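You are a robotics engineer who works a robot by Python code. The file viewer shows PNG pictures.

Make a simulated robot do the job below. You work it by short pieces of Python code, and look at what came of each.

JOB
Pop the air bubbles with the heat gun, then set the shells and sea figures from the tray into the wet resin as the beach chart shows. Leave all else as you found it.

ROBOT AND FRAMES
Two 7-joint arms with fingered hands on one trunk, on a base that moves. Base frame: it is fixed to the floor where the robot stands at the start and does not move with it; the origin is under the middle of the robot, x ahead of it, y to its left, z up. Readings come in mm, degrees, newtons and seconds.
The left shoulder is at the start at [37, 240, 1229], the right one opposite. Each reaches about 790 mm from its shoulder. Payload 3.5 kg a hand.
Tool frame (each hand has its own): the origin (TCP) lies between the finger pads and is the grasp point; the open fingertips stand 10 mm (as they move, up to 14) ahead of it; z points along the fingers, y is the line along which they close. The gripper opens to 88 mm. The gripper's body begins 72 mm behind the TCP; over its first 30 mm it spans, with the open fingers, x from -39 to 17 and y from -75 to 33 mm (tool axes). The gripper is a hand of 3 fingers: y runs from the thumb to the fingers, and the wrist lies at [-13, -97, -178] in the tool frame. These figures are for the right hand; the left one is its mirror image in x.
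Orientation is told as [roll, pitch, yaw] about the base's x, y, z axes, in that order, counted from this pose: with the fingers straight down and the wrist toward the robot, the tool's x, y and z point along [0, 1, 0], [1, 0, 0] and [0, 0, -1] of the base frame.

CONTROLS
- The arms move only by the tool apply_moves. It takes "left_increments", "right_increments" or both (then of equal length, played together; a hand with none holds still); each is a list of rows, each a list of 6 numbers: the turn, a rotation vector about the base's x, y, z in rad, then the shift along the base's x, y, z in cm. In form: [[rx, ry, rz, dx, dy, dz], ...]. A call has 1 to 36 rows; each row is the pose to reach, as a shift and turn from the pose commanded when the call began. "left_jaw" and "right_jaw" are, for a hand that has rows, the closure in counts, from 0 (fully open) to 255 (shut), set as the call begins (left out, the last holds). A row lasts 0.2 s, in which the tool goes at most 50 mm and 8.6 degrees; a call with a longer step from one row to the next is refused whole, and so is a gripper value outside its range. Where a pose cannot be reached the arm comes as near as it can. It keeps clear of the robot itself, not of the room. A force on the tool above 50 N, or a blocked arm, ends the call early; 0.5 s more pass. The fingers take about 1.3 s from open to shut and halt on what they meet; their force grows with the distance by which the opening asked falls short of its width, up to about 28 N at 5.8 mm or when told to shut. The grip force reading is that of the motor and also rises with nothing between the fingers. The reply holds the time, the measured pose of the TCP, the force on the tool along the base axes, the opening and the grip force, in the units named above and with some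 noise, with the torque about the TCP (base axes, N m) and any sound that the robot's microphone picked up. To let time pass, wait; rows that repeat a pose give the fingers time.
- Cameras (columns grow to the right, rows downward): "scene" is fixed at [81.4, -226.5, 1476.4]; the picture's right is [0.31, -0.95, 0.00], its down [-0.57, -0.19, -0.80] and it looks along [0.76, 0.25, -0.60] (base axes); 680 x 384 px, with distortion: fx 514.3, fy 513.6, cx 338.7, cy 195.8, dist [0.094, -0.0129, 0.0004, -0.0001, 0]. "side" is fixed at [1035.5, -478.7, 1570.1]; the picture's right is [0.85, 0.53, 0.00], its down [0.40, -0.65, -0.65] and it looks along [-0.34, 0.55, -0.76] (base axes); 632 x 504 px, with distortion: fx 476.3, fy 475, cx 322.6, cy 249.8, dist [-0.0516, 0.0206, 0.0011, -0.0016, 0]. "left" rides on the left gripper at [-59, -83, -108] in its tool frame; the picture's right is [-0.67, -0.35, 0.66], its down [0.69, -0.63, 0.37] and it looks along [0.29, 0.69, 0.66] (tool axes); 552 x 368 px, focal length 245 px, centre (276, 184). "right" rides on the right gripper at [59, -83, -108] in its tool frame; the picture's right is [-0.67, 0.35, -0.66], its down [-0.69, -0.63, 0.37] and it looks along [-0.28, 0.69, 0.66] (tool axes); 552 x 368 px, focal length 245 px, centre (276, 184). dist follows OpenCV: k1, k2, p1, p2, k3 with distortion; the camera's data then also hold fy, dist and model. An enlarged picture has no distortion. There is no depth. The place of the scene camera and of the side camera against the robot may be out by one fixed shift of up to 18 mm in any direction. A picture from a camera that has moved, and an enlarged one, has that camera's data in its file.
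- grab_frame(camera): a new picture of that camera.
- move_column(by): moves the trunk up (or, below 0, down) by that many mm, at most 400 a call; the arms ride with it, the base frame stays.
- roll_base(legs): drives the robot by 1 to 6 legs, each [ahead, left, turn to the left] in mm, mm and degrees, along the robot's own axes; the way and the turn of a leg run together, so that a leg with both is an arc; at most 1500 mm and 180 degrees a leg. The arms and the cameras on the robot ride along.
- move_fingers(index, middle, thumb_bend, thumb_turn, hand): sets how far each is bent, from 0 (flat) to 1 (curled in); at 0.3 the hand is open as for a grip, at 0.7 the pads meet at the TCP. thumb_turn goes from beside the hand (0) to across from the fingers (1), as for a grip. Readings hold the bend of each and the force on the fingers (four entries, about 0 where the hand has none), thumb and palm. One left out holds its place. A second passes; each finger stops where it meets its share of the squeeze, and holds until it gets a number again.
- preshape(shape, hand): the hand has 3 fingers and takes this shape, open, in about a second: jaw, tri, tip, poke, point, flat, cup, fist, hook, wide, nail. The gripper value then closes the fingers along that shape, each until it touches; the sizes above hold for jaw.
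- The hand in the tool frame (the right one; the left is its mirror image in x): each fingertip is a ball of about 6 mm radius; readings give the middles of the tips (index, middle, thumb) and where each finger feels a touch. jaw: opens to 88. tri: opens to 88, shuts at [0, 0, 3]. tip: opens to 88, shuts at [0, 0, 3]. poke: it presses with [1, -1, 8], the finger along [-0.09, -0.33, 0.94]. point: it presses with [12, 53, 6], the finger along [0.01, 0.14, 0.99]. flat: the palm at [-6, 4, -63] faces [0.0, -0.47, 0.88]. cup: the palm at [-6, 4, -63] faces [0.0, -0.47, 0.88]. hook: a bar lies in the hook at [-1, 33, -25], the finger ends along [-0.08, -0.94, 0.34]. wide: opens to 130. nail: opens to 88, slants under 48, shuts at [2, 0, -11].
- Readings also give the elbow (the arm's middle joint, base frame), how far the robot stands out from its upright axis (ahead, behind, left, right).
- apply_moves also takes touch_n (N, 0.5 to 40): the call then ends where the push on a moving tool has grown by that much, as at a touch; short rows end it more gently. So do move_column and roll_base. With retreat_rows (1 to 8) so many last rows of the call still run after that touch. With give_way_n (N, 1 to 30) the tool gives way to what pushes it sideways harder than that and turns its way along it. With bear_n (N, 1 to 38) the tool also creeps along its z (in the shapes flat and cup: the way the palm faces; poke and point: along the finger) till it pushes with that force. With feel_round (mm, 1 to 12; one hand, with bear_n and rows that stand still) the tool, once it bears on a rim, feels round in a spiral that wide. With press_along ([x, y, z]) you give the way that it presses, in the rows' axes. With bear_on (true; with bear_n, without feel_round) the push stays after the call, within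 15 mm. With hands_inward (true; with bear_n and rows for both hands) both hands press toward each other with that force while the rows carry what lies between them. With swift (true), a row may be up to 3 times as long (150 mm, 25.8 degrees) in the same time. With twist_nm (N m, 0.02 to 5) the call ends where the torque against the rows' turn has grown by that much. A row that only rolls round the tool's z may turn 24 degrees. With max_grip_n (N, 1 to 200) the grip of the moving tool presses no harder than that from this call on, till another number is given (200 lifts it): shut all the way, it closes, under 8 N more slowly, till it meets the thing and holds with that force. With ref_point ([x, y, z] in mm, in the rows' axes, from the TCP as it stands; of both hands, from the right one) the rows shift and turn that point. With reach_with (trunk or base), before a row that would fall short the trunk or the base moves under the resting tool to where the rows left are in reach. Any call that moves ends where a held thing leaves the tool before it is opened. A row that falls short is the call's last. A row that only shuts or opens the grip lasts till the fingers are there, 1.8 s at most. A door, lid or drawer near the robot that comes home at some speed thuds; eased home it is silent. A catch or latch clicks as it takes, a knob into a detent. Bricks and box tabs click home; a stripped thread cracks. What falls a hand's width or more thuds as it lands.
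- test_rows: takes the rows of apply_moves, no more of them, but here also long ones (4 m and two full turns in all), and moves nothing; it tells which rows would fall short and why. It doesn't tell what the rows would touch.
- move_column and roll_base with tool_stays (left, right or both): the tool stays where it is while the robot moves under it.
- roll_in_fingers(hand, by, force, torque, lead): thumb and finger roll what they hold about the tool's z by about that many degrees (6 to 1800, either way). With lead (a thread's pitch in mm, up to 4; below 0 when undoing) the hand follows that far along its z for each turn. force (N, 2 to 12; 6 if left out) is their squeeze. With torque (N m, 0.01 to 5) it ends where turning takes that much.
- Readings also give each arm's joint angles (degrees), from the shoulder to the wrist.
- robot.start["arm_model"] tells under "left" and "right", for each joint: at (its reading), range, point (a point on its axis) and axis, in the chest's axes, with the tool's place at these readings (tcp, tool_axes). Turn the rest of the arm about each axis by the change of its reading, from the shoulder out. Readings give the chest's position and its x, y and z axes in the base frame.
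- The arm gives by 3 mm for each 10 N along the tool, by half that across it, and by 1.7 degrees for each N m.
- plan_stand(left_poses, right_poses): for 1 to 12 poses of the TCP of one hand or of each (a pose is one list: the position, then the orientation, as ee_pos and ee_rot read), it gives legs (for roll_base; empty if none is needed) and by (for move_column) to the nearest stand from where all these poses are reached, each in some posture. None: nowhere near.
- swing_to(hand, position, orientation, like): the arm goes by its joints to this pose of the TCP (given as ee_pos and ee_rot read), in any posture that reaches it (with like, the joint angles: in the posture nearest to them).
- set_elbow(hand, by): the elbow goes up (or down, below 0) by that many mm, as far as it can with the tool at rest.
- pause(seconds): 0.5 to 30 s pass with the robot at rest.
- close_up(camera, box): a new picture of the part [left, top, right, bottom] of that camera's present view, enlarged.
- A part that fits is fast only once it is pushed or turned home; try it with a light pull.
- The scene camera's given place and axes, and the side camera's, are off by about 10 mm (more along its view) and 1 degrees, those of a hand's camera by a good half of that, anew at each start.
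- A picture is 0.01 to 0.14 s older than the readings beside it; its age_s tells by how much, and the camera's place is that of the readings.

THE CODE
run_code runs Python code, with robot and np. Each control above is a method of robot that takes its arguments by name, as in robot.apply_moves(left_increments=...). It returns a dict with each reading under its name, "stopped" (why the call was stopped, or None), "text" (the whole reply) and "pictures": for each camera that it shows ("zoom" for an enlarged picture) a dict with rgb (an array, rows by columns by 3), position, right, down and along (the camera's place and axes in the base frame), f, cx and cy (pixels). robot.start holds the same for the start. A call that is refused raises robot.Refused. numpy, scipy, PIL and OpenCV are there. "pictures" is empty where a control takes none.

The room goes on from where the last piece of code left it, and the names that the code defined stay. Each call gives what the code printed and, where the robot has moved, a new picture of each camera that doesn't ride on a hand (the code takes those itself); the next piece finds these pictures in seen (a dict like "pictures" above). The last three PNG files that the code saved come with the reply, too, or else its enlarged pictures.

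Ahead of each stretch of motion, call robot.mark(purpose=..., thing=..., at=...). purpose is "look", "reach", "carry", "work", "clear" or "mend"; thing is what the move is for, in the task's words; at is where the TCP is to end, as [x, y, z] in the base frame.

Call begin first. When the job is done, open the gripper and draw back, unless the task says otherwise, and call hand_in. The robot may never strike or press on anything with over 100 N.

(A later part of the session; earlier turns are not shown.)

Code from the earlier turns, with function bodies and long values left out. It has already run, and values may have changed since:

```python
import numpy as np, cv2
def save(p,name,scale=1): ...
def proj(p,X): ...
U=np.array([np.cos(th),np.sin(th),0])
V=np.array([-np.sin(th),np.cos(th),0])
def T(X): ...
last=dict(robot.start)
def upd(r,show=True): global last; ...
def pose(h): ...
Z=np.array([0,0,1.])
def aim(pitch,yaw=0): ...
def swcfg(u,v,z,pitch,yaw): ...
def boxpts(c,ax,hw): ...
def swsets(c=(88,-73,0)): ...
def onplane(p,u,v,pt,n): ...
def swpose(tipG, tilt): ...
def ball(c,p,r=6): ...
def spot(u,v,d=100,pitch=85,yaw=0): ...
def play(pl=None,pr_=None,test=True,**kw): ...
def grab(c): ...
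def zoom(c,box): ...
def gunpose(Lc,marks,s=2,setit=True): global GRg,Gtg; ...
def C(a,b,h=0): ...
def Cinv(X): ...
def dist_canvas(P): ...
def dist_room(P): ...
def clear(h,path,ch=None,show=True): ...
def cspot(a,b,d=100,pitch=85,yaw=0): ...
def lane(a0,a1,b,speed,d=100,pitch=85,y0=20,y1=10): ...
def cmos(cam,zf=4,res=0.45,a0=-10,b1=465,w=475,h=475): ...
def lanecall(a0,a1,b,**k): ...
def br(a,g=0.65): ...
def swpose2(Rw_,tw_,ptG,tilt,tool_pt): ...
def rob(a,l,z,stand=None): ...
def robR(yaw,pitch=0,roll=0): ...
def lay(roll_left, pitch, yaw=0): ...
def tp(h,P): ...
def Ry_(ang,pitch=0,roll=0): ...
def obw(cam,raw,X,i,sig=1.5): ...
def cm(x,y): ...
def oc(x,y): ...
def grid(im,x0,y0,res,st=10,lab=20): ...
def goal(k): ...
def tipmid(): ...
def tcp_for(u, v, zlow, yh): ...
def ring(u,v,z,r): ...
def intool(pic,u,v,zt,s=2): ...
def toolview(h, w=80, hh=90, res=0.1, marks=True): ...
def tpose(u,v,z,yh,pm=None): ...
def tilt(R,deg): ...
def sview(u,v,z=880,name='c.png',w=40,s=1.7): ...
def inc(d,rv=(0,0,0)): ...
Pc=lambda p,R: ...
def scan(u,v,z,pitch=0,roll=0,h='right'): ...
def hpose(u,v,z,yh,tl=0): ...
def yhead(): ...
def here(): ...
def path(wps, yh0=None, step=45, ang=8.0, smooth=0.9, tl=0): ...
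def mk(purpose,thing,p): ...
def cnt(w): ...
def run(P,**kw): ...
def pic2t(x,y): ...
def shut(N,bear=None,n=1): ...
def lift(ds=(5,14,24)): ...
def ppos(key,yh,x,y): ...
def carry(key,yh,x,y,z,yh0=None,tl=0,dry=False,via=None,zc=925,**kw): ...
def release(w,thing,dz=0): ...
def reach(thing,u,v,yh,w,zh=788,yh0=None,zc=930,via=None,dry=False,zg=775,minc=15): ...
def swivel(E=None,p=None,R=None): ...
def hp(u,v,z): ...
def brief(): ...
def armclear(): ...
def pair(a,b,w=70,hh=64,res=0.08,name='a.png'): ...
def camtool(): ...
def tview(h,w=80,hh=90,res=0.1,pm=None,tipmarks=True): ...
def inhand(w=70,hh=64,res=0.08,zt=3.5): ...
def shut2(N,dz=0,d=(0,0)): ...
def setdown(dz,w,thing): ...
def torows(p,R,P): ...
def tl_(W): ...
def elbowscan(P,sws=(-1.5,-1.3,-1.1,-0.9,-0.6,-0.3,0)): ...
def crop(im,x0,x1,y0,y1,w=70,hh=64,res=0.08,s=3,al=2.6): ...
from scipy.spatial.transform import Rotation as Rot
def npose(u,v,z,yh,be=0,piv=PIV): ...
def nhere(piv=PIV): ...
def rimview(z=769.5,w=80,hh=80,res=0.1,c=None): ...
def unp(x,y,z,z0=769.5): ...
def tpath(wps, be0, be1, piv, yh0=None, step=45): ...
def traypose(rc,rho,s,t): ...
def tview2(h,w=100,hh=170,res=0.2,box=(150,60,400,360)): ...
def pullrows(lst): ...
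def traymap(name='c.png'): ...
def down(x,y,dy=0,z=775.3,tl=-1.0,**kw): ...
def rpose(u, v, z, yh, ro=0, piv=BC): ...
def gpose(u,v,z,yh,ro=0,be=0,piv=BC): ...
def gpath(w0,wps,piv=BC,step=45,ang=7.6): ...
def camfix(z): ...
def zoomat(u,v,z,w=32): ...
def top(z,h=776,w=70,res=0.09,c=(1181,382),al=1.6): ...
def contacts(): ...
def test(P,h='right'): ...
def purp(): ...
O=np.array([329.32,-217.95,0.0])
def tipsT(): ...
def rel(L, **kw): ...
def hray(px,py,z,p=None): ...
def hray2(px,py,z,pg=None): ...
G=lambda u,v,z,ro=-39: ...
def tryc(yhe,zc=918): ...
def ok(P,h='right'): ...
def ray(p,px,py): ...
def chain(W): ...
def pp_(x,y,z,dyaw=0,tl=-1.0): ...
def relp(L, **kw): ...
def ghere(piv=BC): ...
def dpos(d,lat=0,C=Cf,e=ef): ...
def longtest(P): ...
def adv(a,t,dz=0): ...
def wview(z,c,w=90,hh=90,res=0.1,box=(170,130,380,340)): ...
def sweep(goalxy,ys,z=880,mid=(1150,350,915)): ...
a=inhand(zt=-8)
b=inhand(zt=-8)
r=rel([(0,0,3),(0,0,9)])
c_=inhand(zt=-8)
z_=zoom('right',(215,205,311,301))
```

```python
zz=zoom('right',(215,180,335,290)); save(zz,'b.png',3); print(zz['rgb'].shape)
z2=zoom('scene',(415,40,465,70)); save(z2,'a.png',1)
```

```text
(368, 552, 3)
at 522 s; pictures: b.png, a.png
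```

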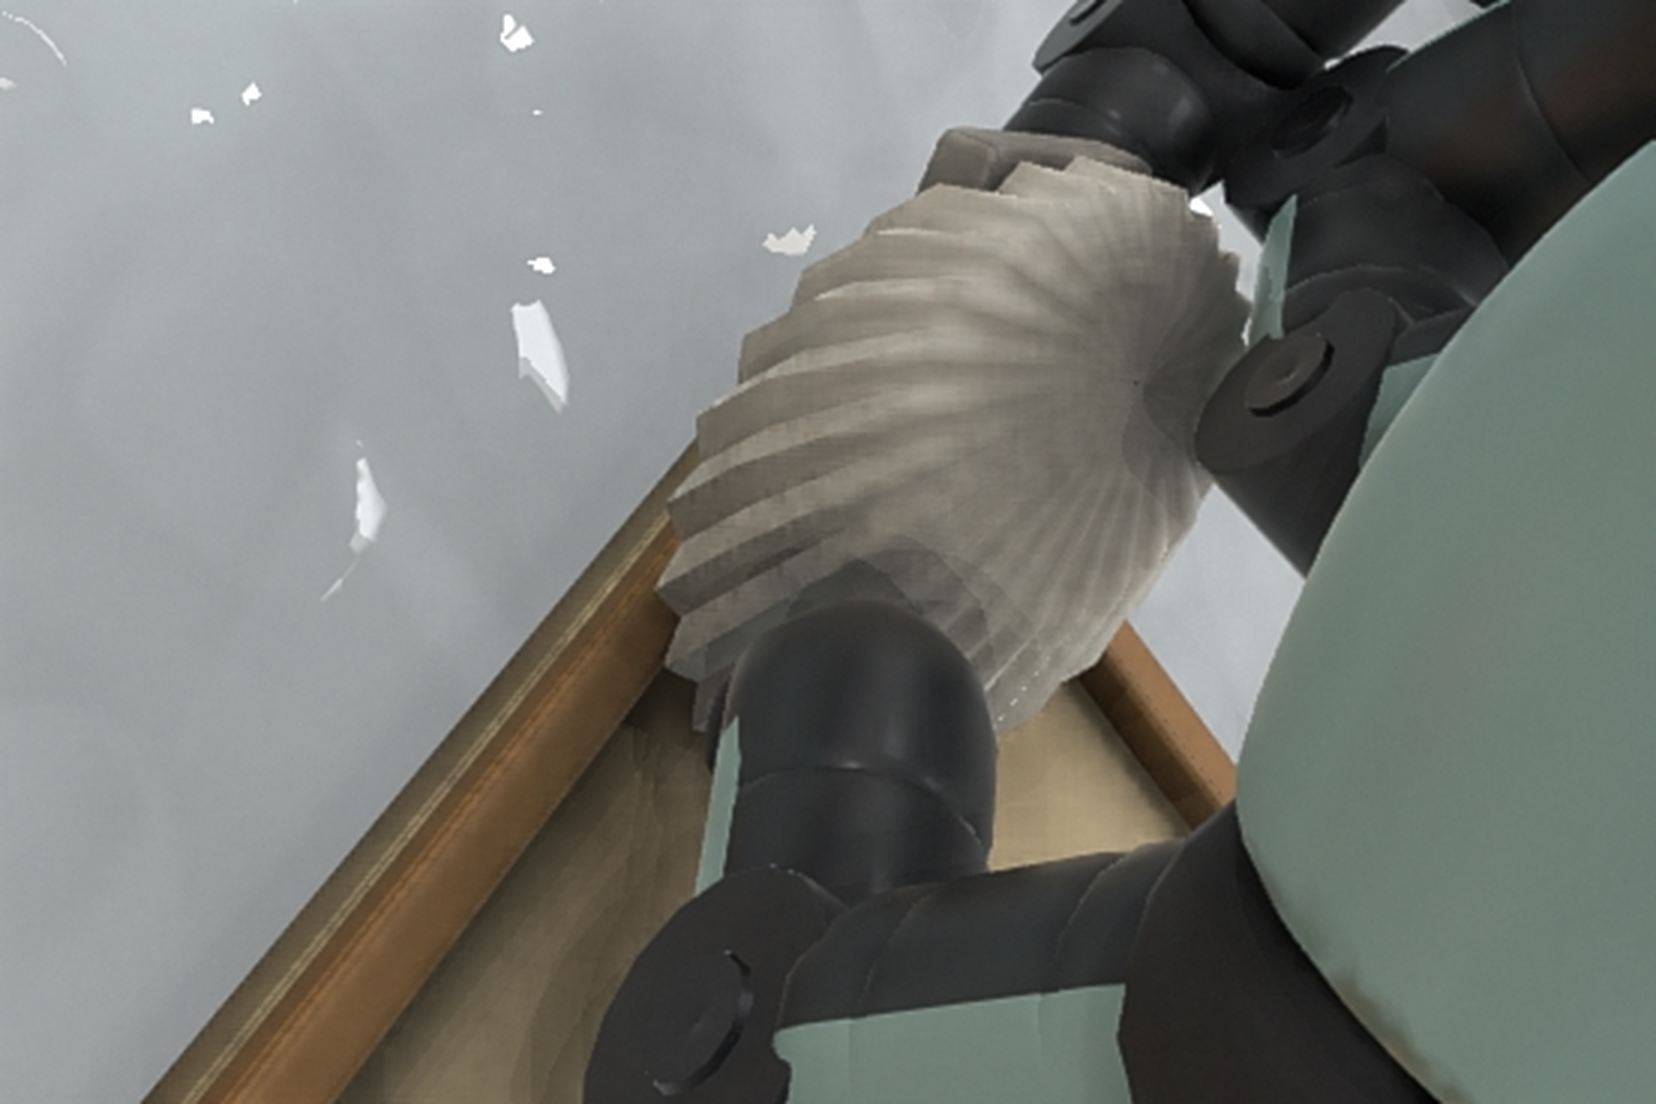

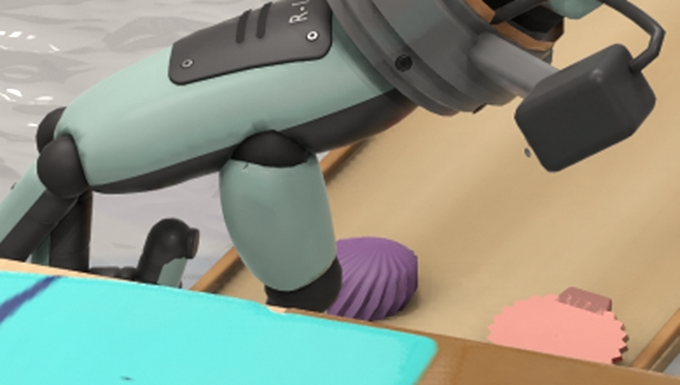

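```python
from scipy.optimize import least_squares
teeth=np.array([(938,183),(875,218),(803,270),(745,335),(697,414),(667,503),(657,586),(664,665),(694,728)])/3
Mt=np.array([U,V,Z]).T
def shellfit(x,show=False):
    c=x[:3]; Rm=Rot.from_euler('zyx',x[3:6][::1],degrees=True).as_matrix() if False else (Rot.from_euler('z',x[3],degrees=True)*Rot.from_euler('y',x[4],degrees=True)*Rot.from_euler('x',x[5],degrees=True)).as_matrix()
    a=np.radians(180+x[6]+x[7]*np.arange(9))
    m=np.c_[17.7*np.cos(a),17.7*np.sin(a),0*a]
    m=np.vstack([m,[[-19.9,-5.75,0],[-19.9,-5.75,4.5],[-x[8],0,x[9]]]])
    w=c+m@Rm.T
    uv=proj(zz,O+w@Mt.T)
    ob=np.vstack([teeth,np.array([(945,130),(993,148),(1137,383)])/3])
    e=(uv-ob)/2.0; e[9:11]/=2
    n=Rm[:,2]; low=c[2]-17.7*np.hypot(n[0],n[1])
    idx=np.array(tipsT()[0])
    res=np.r_[e.ravel(),(x[7]-13.85)/0.5,(x[8]-11.5)/1.5,(x[9]-14)/1.0,((c-idx)@n-6)/1.0]
    if show: print('c',c.round(1),'head',x[3].round(1),'pitch',x[4].round(1),'roll',x[5].round(1),'low',low.round(1),'rest',x[6:].round(1),'idx gap',((c-idx)@n).round(1),'rms',np.sqrt((e**2).mean()).round(2)); return c,Rm
    return res
s_=least_squares(shellfit,[1250,474,777,-47,35,0,25,13.85,11.5,14]); cS,RS=shellfit(s_.x,True)
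a=np.radians(np.arange(0,360,30)); print((cS+np.c_[17.7*np.cos(a),17.7*np.sin(a),0*a]@RS.T).round(1))
save(wview(768.5,(1252,474)),'b.png')
```

```text
c [1248.5  472.5  777.4] head -33.5 pitch 39.5 roll 5.4 low 766.0 rest [16.1 14.9 10.8 12.5] idx gap 6.6 rms 0.42
[[1259.8  465.   766.1]
 [1263.6  473.1  768.3]
 [1263.3  481.   772.9]
 [1259.1  486.6  778.7]
 [1252.   488.5  784.1]
 [1243.9  486.1  787.8]
 [1237.1  480.1  788.6]
 [1233.3  472.   786.5]
 [1233.6  464.1  781.9]
 [1237.8  458.4  776.1]
 [1244.9  456.6  770.6]
 [1253.   459.   767. ]]
camera [1209.5  374.1  863.2]
at 522 s; pictures: b.png
```

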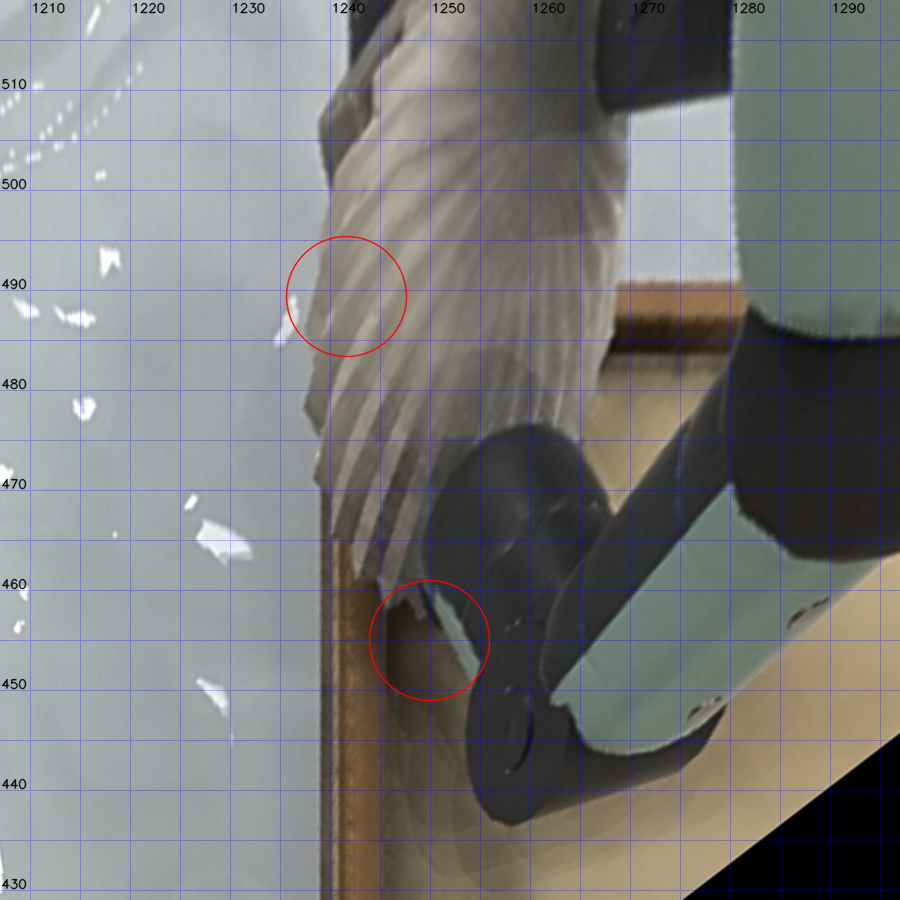

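```python
mk('mend','white shell',(1251,477,770))
r=rel([(2.5,2.3,-0.3),(6.2,5.5,-1.0)])
print(r['stopped'],tipsT()); contacts()
zz=zoom('right',(215,180,335,290)); save(zz,'b.png',3)
```

```text
at [1252.2  476.6  771. ] 102.1 {'wrist_force': [1.3, -0.7, 0.5], 'width': 13.0, 'grasp_force': 4.0, 'finger forces': [2.0, 1.8, 0.0, 0.0, 2.7, 0.1], 'fingertips': [[3.0, 8.2, -9.9], [-7.1, -3.2, -42.2], [0.9, -18.5, -12.4]], 'touch': [[1.4, 4.8, -13.2], [-2.9, 5.3, -23.8], [6.0, -14.0, -5.8]]}
  elbow (-84, array([1326.,  120., 1072.]), 547)
None [array([1249.1,  485.9,  781.7]), array([1261.7,  474.2,  813. ]), array([1256.8,  460.1,  782. ])]
0 [-1.6 -3.4 -3.3] world 2.3 -3.3 3.0
2 [5.1 4.5 6.6] world -6.0 3.9 -6.2
at 523 s; pictures: scene, side, b.png
```

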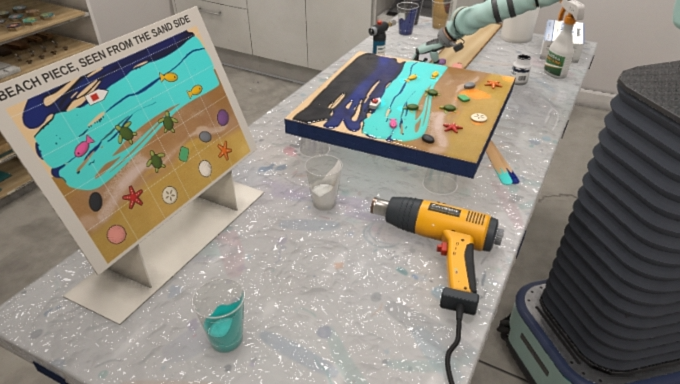

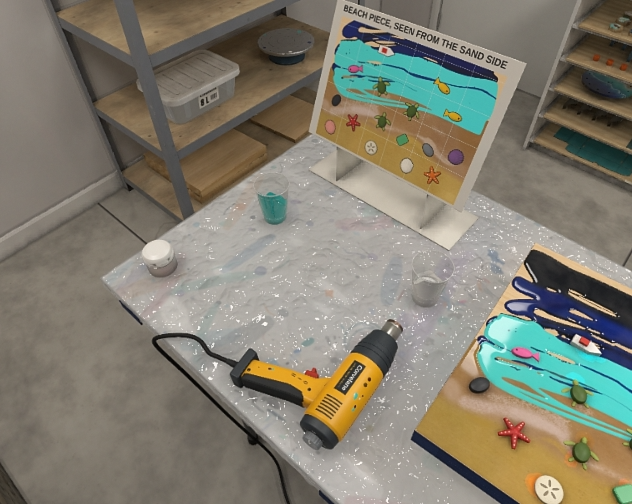

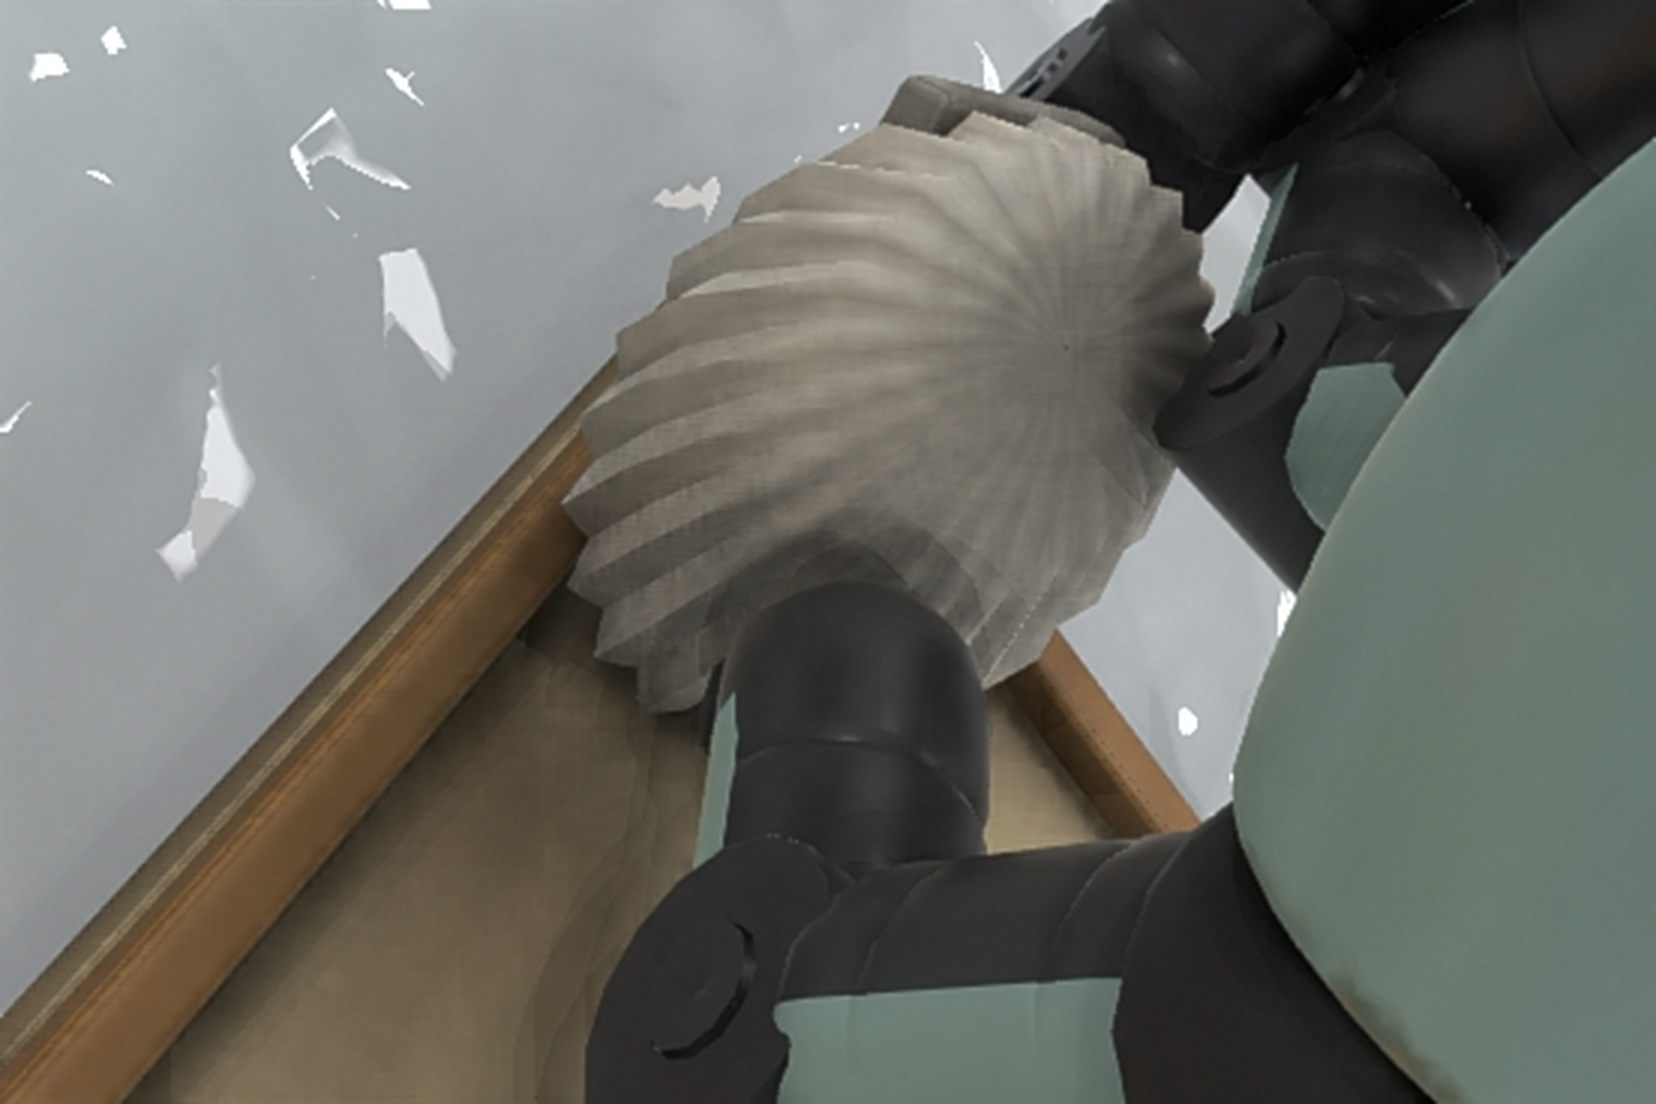

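```python
def fitshell(tee,blk,apex,x0,zz,useidx=True,H=12.8,sc=3):
    tee=np.array(tee)/sc; ob=np.vstack([tee,np.array(list(blk)+[apex])/sc]); n_=len(tee)
    def f(x,show=False):
        c=x[:3]; Rm=Rot.from_euler('ZYX',x[3:6],degrees=True).as_matrix()
        a=np.radians(180+x[6]+x[7]*np.arange(n_))
        m=np.vstack([np.c_[17.7*np.cos(a),17.7*np.sin(a),0*a],[[-19.9,-5.75,0],[-19.9,-5.75,4.5],[-x[8],0,x[9]]]])
        uv=proj(zz,O+(c+m@Rm.T)@Mt.T); e=(uv-ob)/2.0; e[n_:n_+2]/=2
        n=Rm[:,2]; low=c[2]-17.7*np.hypot(n[0],n[1]); idx=np.array(tipsT()[0])
        if show:
            d=np.array([n[0],n[1],0]); d/=np.linalg.norm(d); dn=d*n[2]-np.array([0,0,np.hypot(n[0],n[1])])
            print('c',c.round(1),'head %.0f pitch %.0f roll %.0f tilt %.0f dir %.0f'%(x[3],x[4],x[5],np.degrees(np.arccos(n[2])),np.degrees(np.arctan2(n[1],n[0]))),'lowest',(c+17.7*dn).round(1),'rest',x[6:].round(1),'gap %.1f'%((c-idx)@n),'rms %.2f'%np.sqrt((e**2).mean())); return c,Rm
        return np.r_[e.ravel(),(x[7]-14.6)/0.4,(x[8]-11)/1.0,(x[9]-H)/0.8,((c-idx)@n-6)/1.0*useidx]
    return f(least_squares(f,x0).x,True)
cS,RS=fitshell([(884,122),(818,160),(745,198),(673,258),(617,333),(582,413),(562,502),(566,585),(595,655),(641,711)],[(912,76),(948,95)],(1066,347),[1254,477,779,-35,48,0,16,14.8,11,12.8],zz)
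a=np.radians(np.arange(0,360,30)); print((cS+np.c_[17.7*np.cos(a),17.7*np.sin(a),0*a]@RS.T).round(1))
p,R=pose('right')
for i in range(3):
    q=T(p+R@np.array(last['right_touch'][i])); print(i,q,(RS.T@(q-cS)).round(1))
```

```text
c [1250.7  474.3  780.1] head -38 pitch 42 roll 12 tilt 43 dir -55 lowest [1258.2  463.7  768.1] rest [17.6 14.6 10.5 12.1] gap 5.9 rms 0.61
[[1261.2  466.2  768.4]
 [1266.   473.4  771.3]
 [1266.7  480.9  776.5]
 [1263.2  486.6  782.8]
 [1256.3  489.   788.3]
 [1247.9  487.4  791.6]
 [1240.2  482.4  791.9]
 [1235.4  475.1  789. ]
 [1234.7  467.7  783.7]
 [1238.3  462.   777.5]
 [1245.2  459.6  772. ]
 [1253.6  461.1  768.6]]
0 [1251.4  482.7  784.7] [-6.5  7.  -1. ]
1 [1255.6  483.2  795.4] [-11.3  11.9   8.2]
2 [1250.8  464.   775.8] [ 7.6 -7.7  2.5]
at 523 s; pictures: none, as the robot has not moved
```

```python
mk('mend','white shell',(1255,479,763))
r=rel([(2,1.5,-0.8),(3.2,2.4,-3.0)])
print(r['stopped'],tipsT())
r=rel([(0,0,-0.5),(0,0,-3),(0,0,-5.5)],right_jaw=cnt(28))
print(r['stopped'],tipsT()); contacts()
zz=zoom('right',(215,180,335,290)); save(zz,'b.png',3)
```

```text
at [1254.3  479.3  767.2] 102.2 {'wrist_force': [1.6, 0.8, 1.6], 'width': 4.5, 'grasp_force': 3.7, 'finger forces': [2.1, 2.0, 0.0, 0.1, 2.4, 0.0], 'fingertips': [[2.8, 3.3, -10.6], [-7.1, -2.7, -46.2], [1.9, -14.0, -12.0]], 'touch': [[2.0, 1.5, -13.3], [-5.8, 6.8, -27.0], [4.7, -9.9, -9.9]]}
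  elbow (-83, array([1324.,  123., 1068.]), 552)
None [array([1252.4,  483.8,  778.2]), array([1263.9,  477.1,  813.2]), array([1257. ,  467. ,  778.2])]
at [1255.   481.   761.1] 102.1 {'wrist_force': [-0.8, 0.5, 1.5], 'width': 28.3, 'grasp_force': 0.1, 'finger forces': [0.2, 0.0, 0.0, 0.0, 1.1, 0.0], 'fingertips': [[0.4, 20.5, -11.8], [-8.1, -3.2, -39.7], [1.1, -19.3, -12.0]], 'touch': [None, None, [0.8, -20.5, -6.1]]}
  elbow (-83, array([1318.,  125., 1066.]), 557)
None [array([1251.9,  502.6,  774.8]), array([1265.6,  478.9,  800.6]), array([1259.6,  463.7,  771.6])]
2 [-0.3 -1.2  5.9] world 0.5 -0.6 -6.0
at 526 s; pictures: scene, side, b.png
```

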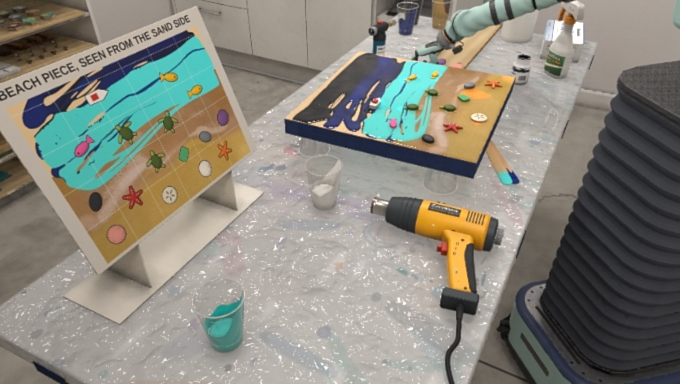

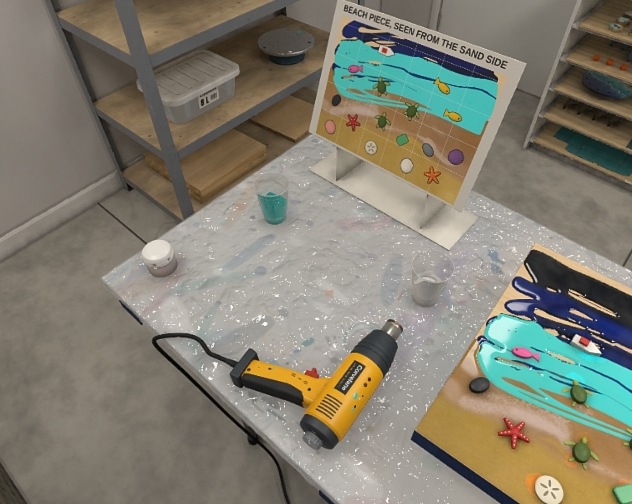

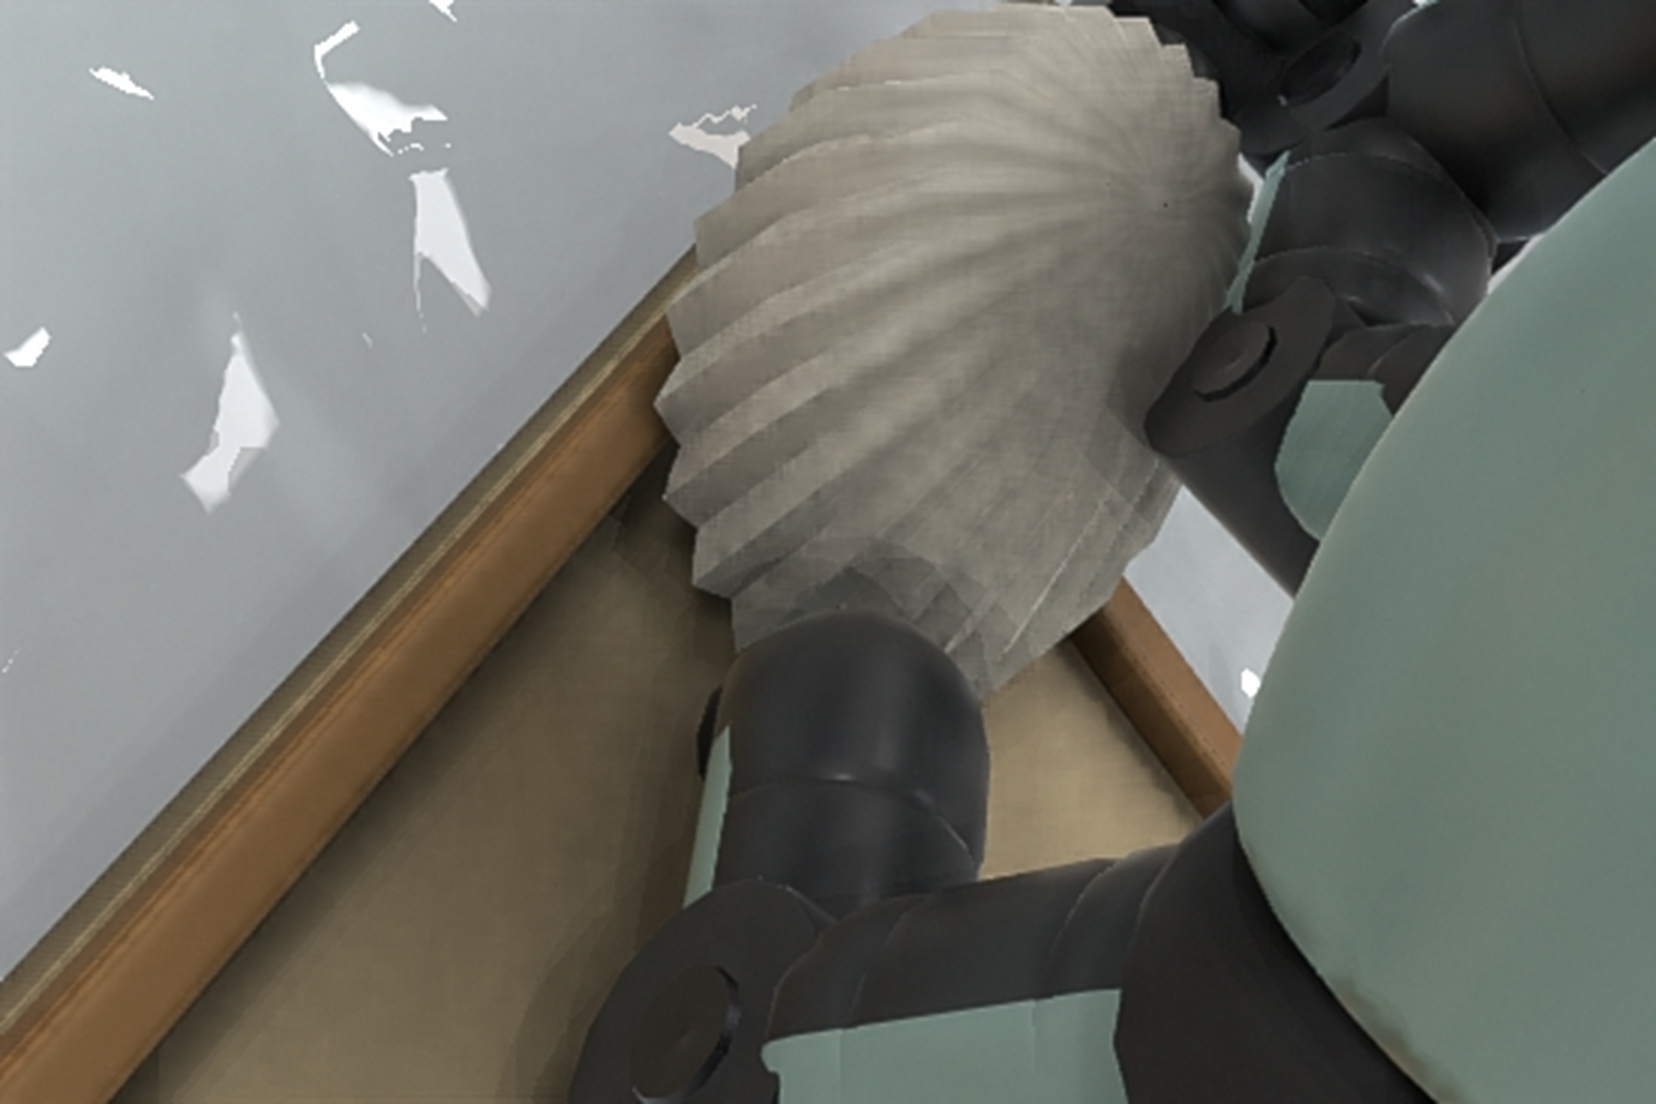

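```python
def fitshell2(tee,apex,x0,zz,extra=None,H=12.3,sc=3,rr=17.7,sg=1):
    tee=np.array(tee)/sc; ob=np.vstack([tee,np.array([apex])/sc]); n_=len(tee)
    def f(x,show=False):
        c=x[:3]; Rm=Rot.from_euler('ZYX',x[3:6],degrees=True).as_matrix()
        a=np.radians(180+x[6]+sg*x[7]*np.arange(n_))
        m=np.vstack([np.c_[rr*np.cos(a),rr*np.sin(a),0*a],[[-x[8],0,x[9]]]])
        uv=proj(zz,O+(c+m@Rm.T)@Mt.T); e=(uv-ob)/2.0
        n=Rm[:,2]; d=np.array([n[0],n[1],0]); d/=np.linalg.norm(d)+1e-9; dn=d*n[2]-np.array([0,0,np.hypot(n[0],n[1])]); low=c+rr*dn
        if show:
            print('c',c.round(1),'head %.0f tilt %.0f dir %.0f'%(x[3],np.degrees(np.arccos(n[2])),np.degrees(np.arctan2(n[1],n[0]))),'lowest',low.round(1),'lands',(low-rr*d)[:2].round(1),'rest',x[6:].round(1),'rms %.2f'%np.sqrt((e**2).mean())); return c,Rm
        return np.r_[e.ravel(),(x[7]-14.7)/0.3,(x[8]-10.7)/0.7,(x[9]-H)/0.6,extra(c,Rm,low) if extra else []]
    return f(least_squares(f,x0).x,True)
tee=[(930,14),(858,53),(797,93),(740,148),(695,222),(666,308),(654,405),(664,498),(694,583)]
cS,RS=fitshell2(tee,(1166,205),[1252,482,775,-40,28,0,32,14.7,10.7,12.3],zz)
cS,RS=fitshell2(tee,(1166,205),[1252,482,775,-40,28,0,32,14.7,10.7,12.3],zz,lambda c,R,low:[(low[2]-765.3)/0.5])
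a=np.radians(np.arange(0,360,30)); print((cS+np.c_[17.7*np.cos(a),17.7*np.sin(a),0*a]@RS.T).round(1))
print(RS.T@(np.array(tipsT()[0])-cS))
save(wview(768.3,(1252,478)),'b.png')
```

```text
c [1251.4  477.8  775.8] head -52 tilt 30 dir -52 lowest [1260.7  465.7  766.9] lands [1249.9  479.7] rest [26.5 14.5 10.3 12.2] rms 0.73
c [1251.4  479.2  774.5] head -54 tilt 31 dir -49 lowest [1261.3  467.6  765.4] lands [1249.8  481.1] rest [28.  14.7 10.5 12.3] rms 0.78
[[1260.3  466.9  765.4]
 [1266.2  473.8  766.3]
 [1268.1  482.3  769.4]
 [1265.5  489.8  773.8]
 [1259.2  494.6  778.5]
 [1250.8  495.2  782. ]
 [1242.5  491.5  783.5]
 [1236.6  484.6  782.6]
 [1234.7  476.1  779.6]
 [1237.3  468.5  775.1]
 [1243.6  463.8  770.5]
 [1252.   463.2  767. ]]
[-16.2  14.5  -8.7]
camera [1218.9  380.3  854. ]
at 526 s; pictures: b.png
```

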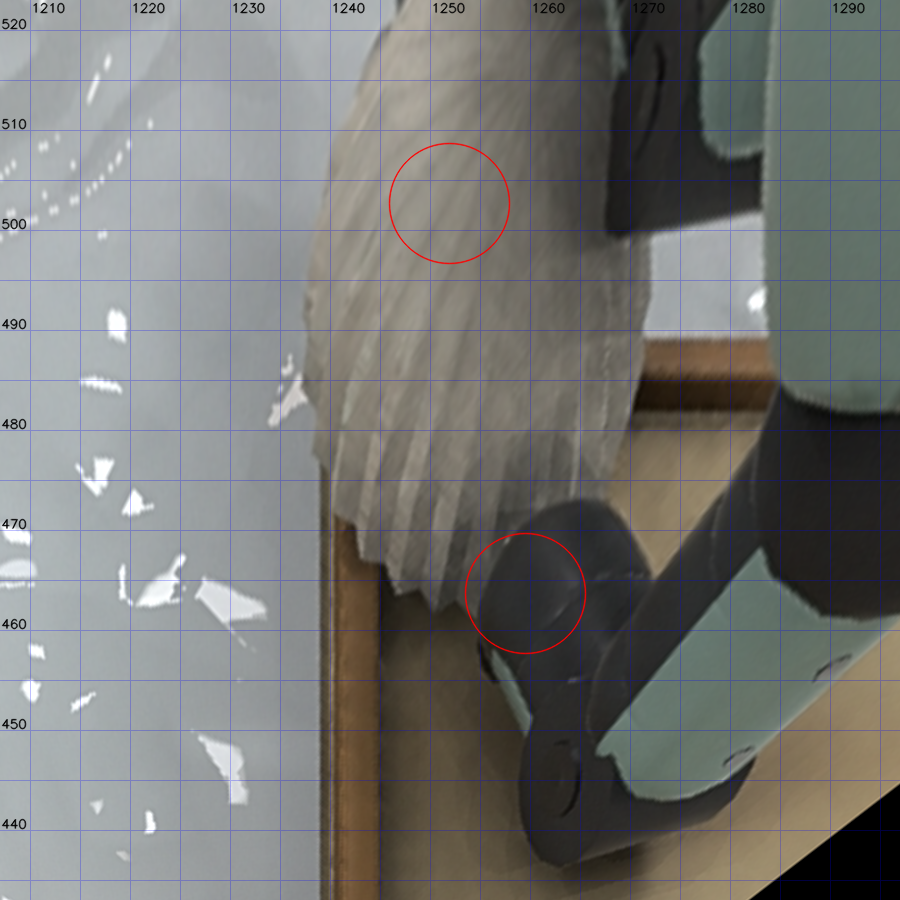

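```python
mk('clear','white shell',(1255,481,763))
r=rel([(0,0,1.0),(0,0,2.0)],right_jaw=cnt(47))
print(r['stopped'],tipsT())
zz=zoom('right',(215,180,335,290)); save(zz,'a.png',3)
save(wview(768.3,(1252,478)),'b.png')
```

```text
at [1254.6  480.2  765.8] 102.1 {'wrist_force': [-0.9, 1.4, 4.3], 'width': 47.5, 'grasp_force': 0.1, 'finger forces': [0.0, 0.0, 0.0, 0.0, 4.2, 0.0], 'fingertips': [[0.2, 29.0, -10.7], [-8.1, -3.2, -39.7], [-0.4, -32.9, -11.1]], 'touch': [None, None, [-5.4, -29.8, -3.2]]}
  elbow (-84, array([1322.,  126., 1069.]), 554)
None [array([1249.9,  510.3,  779. ]), array([1265. ,  478.3,  805.4]), array([1263.5,  450.1,  774.4])]
camera [1218.5  382.3  856.9]
at 526 s; pictures: scene, side, a.png, b.png
```

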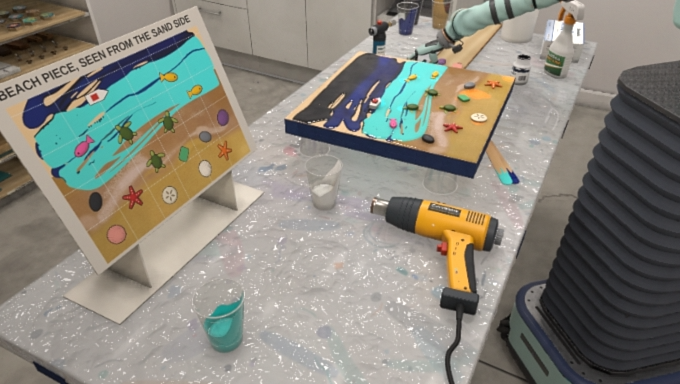

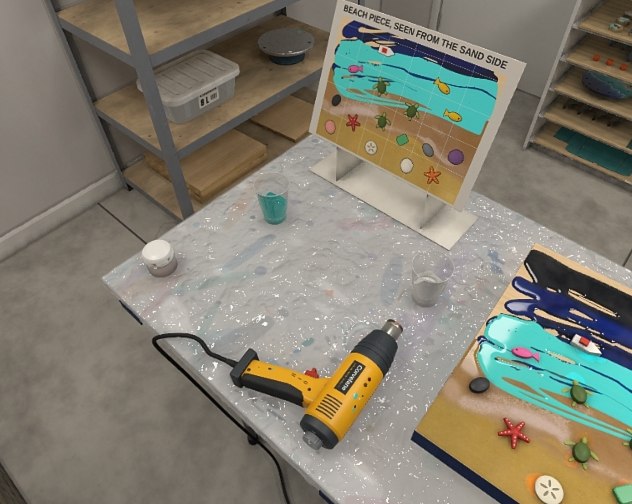

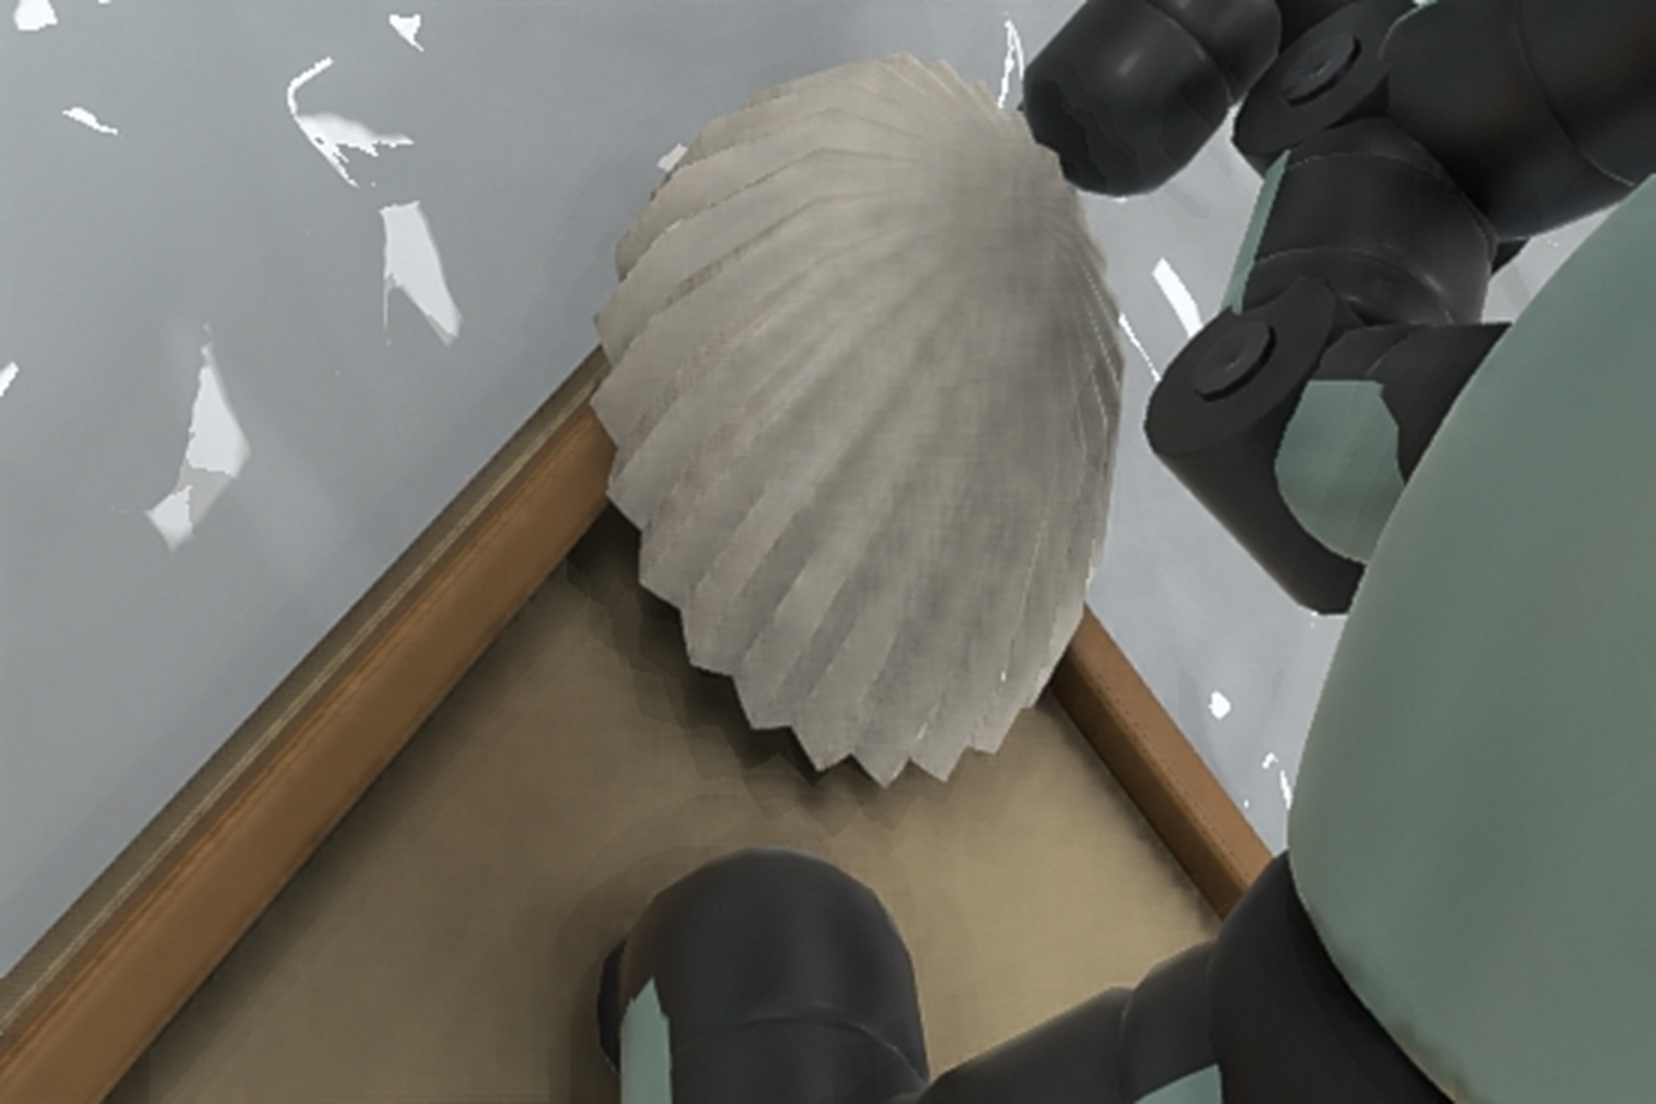

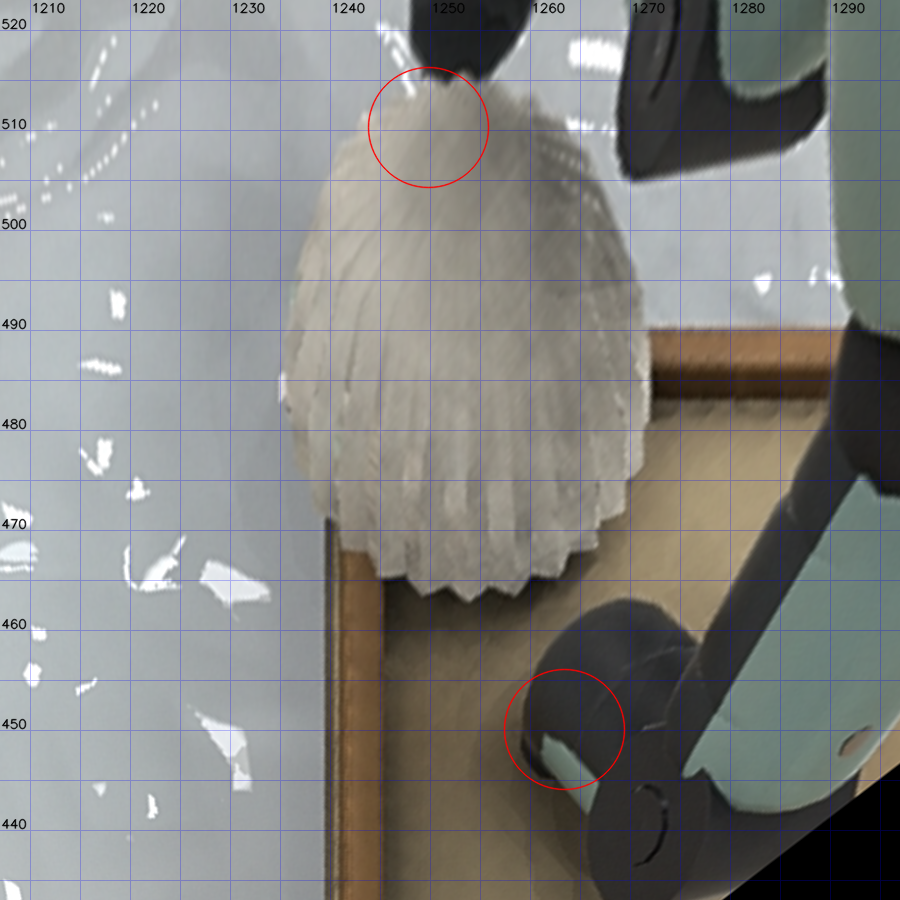

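```python
c,be_,ro_=ghere(); print(c,be_)
mk('reach','white shell',(1253,482,772))
P=[gpose(c[0],c[1],c[2]+7,101,0,be_+1),gpose(c[0],c[1],c[2]+16,97,0,be_+2)]+gpath((c[0],c[1],c[2]+16,97,0,be_+2),[(1252.7,482.4,786,70,0,0),(1252.7,482.4,786,40,0,1)])
clear('right',P+[gpose(1252.7,482.4,768.5,40,0,1)])
r=run(P)
r=robot.preshape(shape='tip',hand='right'); upd(r,False); brief()
print(tipsT())
save(wview(768.3,(1252,478)),'b.png')
```

```text
[1255.8  482.6  763. ] -4.7
right {'wrist': (66, 'canvas', 11), 'flange': (75, 'canvas', 11), 'cam': (33, 'canvas', 11), 'knuckles': (55, 'table', 0), 'forearm(low elbow)': (69, 'canvas', 11), 'elbow(low)': (78, 'canvas', 5)}
t 528.9 stopped None
at [1251.9  482.6  787.7] 40.2 {'wrist_force': [-0.5, 0.4, -0.4], 'width': 47.9, 'grasp_force': 0.1, 'finger forces': [0.0, 0.0, 0.1, 0.0, 0.0, 0.0], 'fingertips': [[0.2, 29.0, -10.7], [-8.1, -3.2, -39.7], [0.2, -29.9, -11.5]], 'touch': [None, None, [-5.4, -29.8, -3.2]]}
  elbow (-55, array([1258.,  141., 1041.]), 547)
at [1252.1  482.7  787.8] 40.2 {'wrist_force': [-0.5, 0.4, 1.1], 'width': 82.1, 'grasp_force': 0.1, 'finger forces': [0.0, 0.0, 0.0, 0.1, 0.1, 0.1], 'fingertips': [[0.7, 48.9, 1.5], [-8.1, -3.2, -39.7], [0.1, -48.7, 2.2]], 'touch': [None, None, [-5.4, -29.8, -3.2]]}
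  elbow (-55, array([1258.,  141., 1041.]), 547)
[array([1292.1,  514.7,  785.4]), array([1258.8,  474.6,  827.4]), array([1217.9,  451.4,  786.4])]
camera [1156.5  474.4  888.3]
at 530 s; pictures: scene, side, b.png
```

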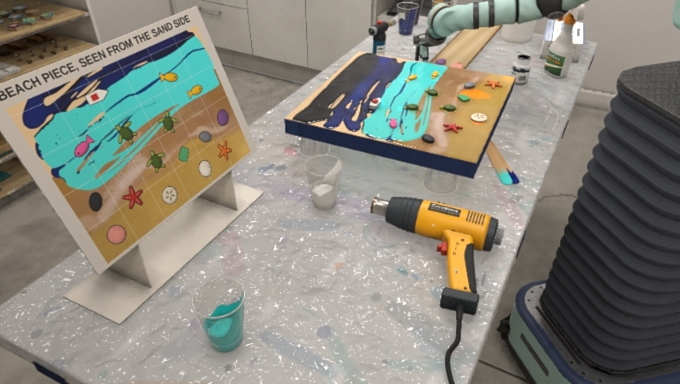

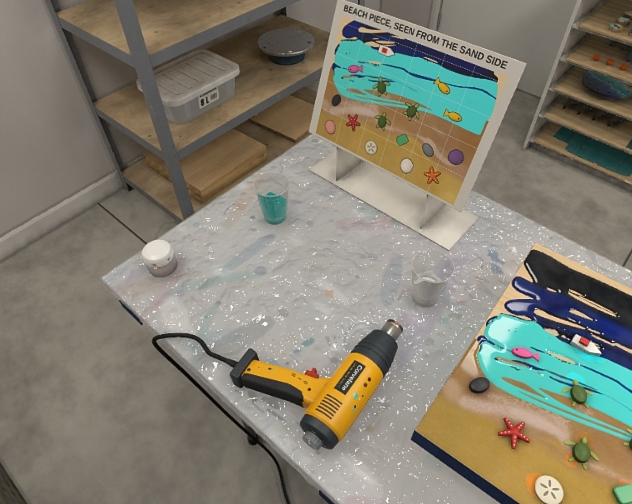

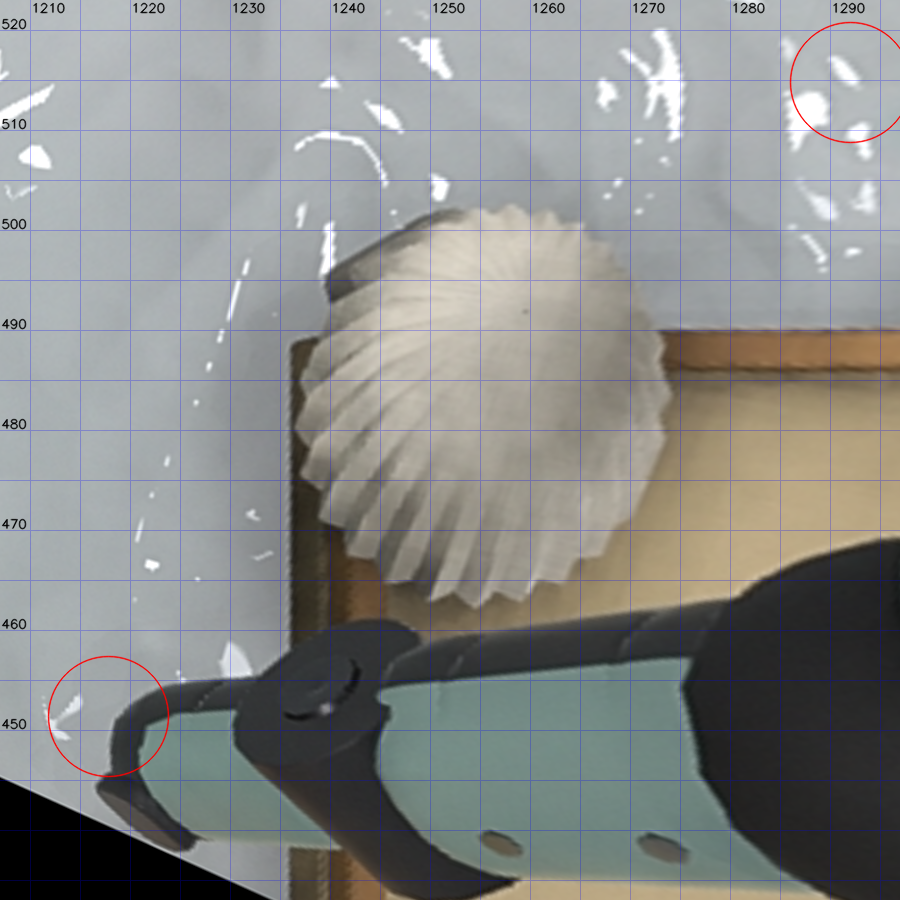

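```python
r=rel([(-0.8,-0.8,-6),(-1.2,-1.25,-13),(-1.2,-1.25,-16.6)],right_jaw=cnt(44),max_grip_n=10)
print(r['stopped'],tipsT(),last['right_touch'])
save(wview(768.3,(1252,478)),'b.png')
a=inhand(zt=3)
```

```text
at [1248.7  482.2  770.7] 40.4 {'wrist_force': [-1.0, 0.2, 0.4], 'width': 48.4, 'grasp_force': 6.8, 'finger forces': [0.5, 0.0, 0.0, 0.1, 0.0, 0.0], 'fingertips': [[0.1, 28.7, 2.9], [-7.1, -2.3, -39.4], [-0.5, -30.2, 3.3]], 'touch': [[3.2, 32.2, 10.5], None, None]}
  elbow (-54, array([1250.,  140., 1037.]), 555)
None [array([1273.6,  500.9,  767.2]), array([1255.5,  475.4,  809.9]), array([1229.1,  462.2,  767.8])] [[3.2, 32.2, 10.5], None, None]
camera [1154.   473.5  872.4]
at 531 s; pictures: scene, side, b.png
```

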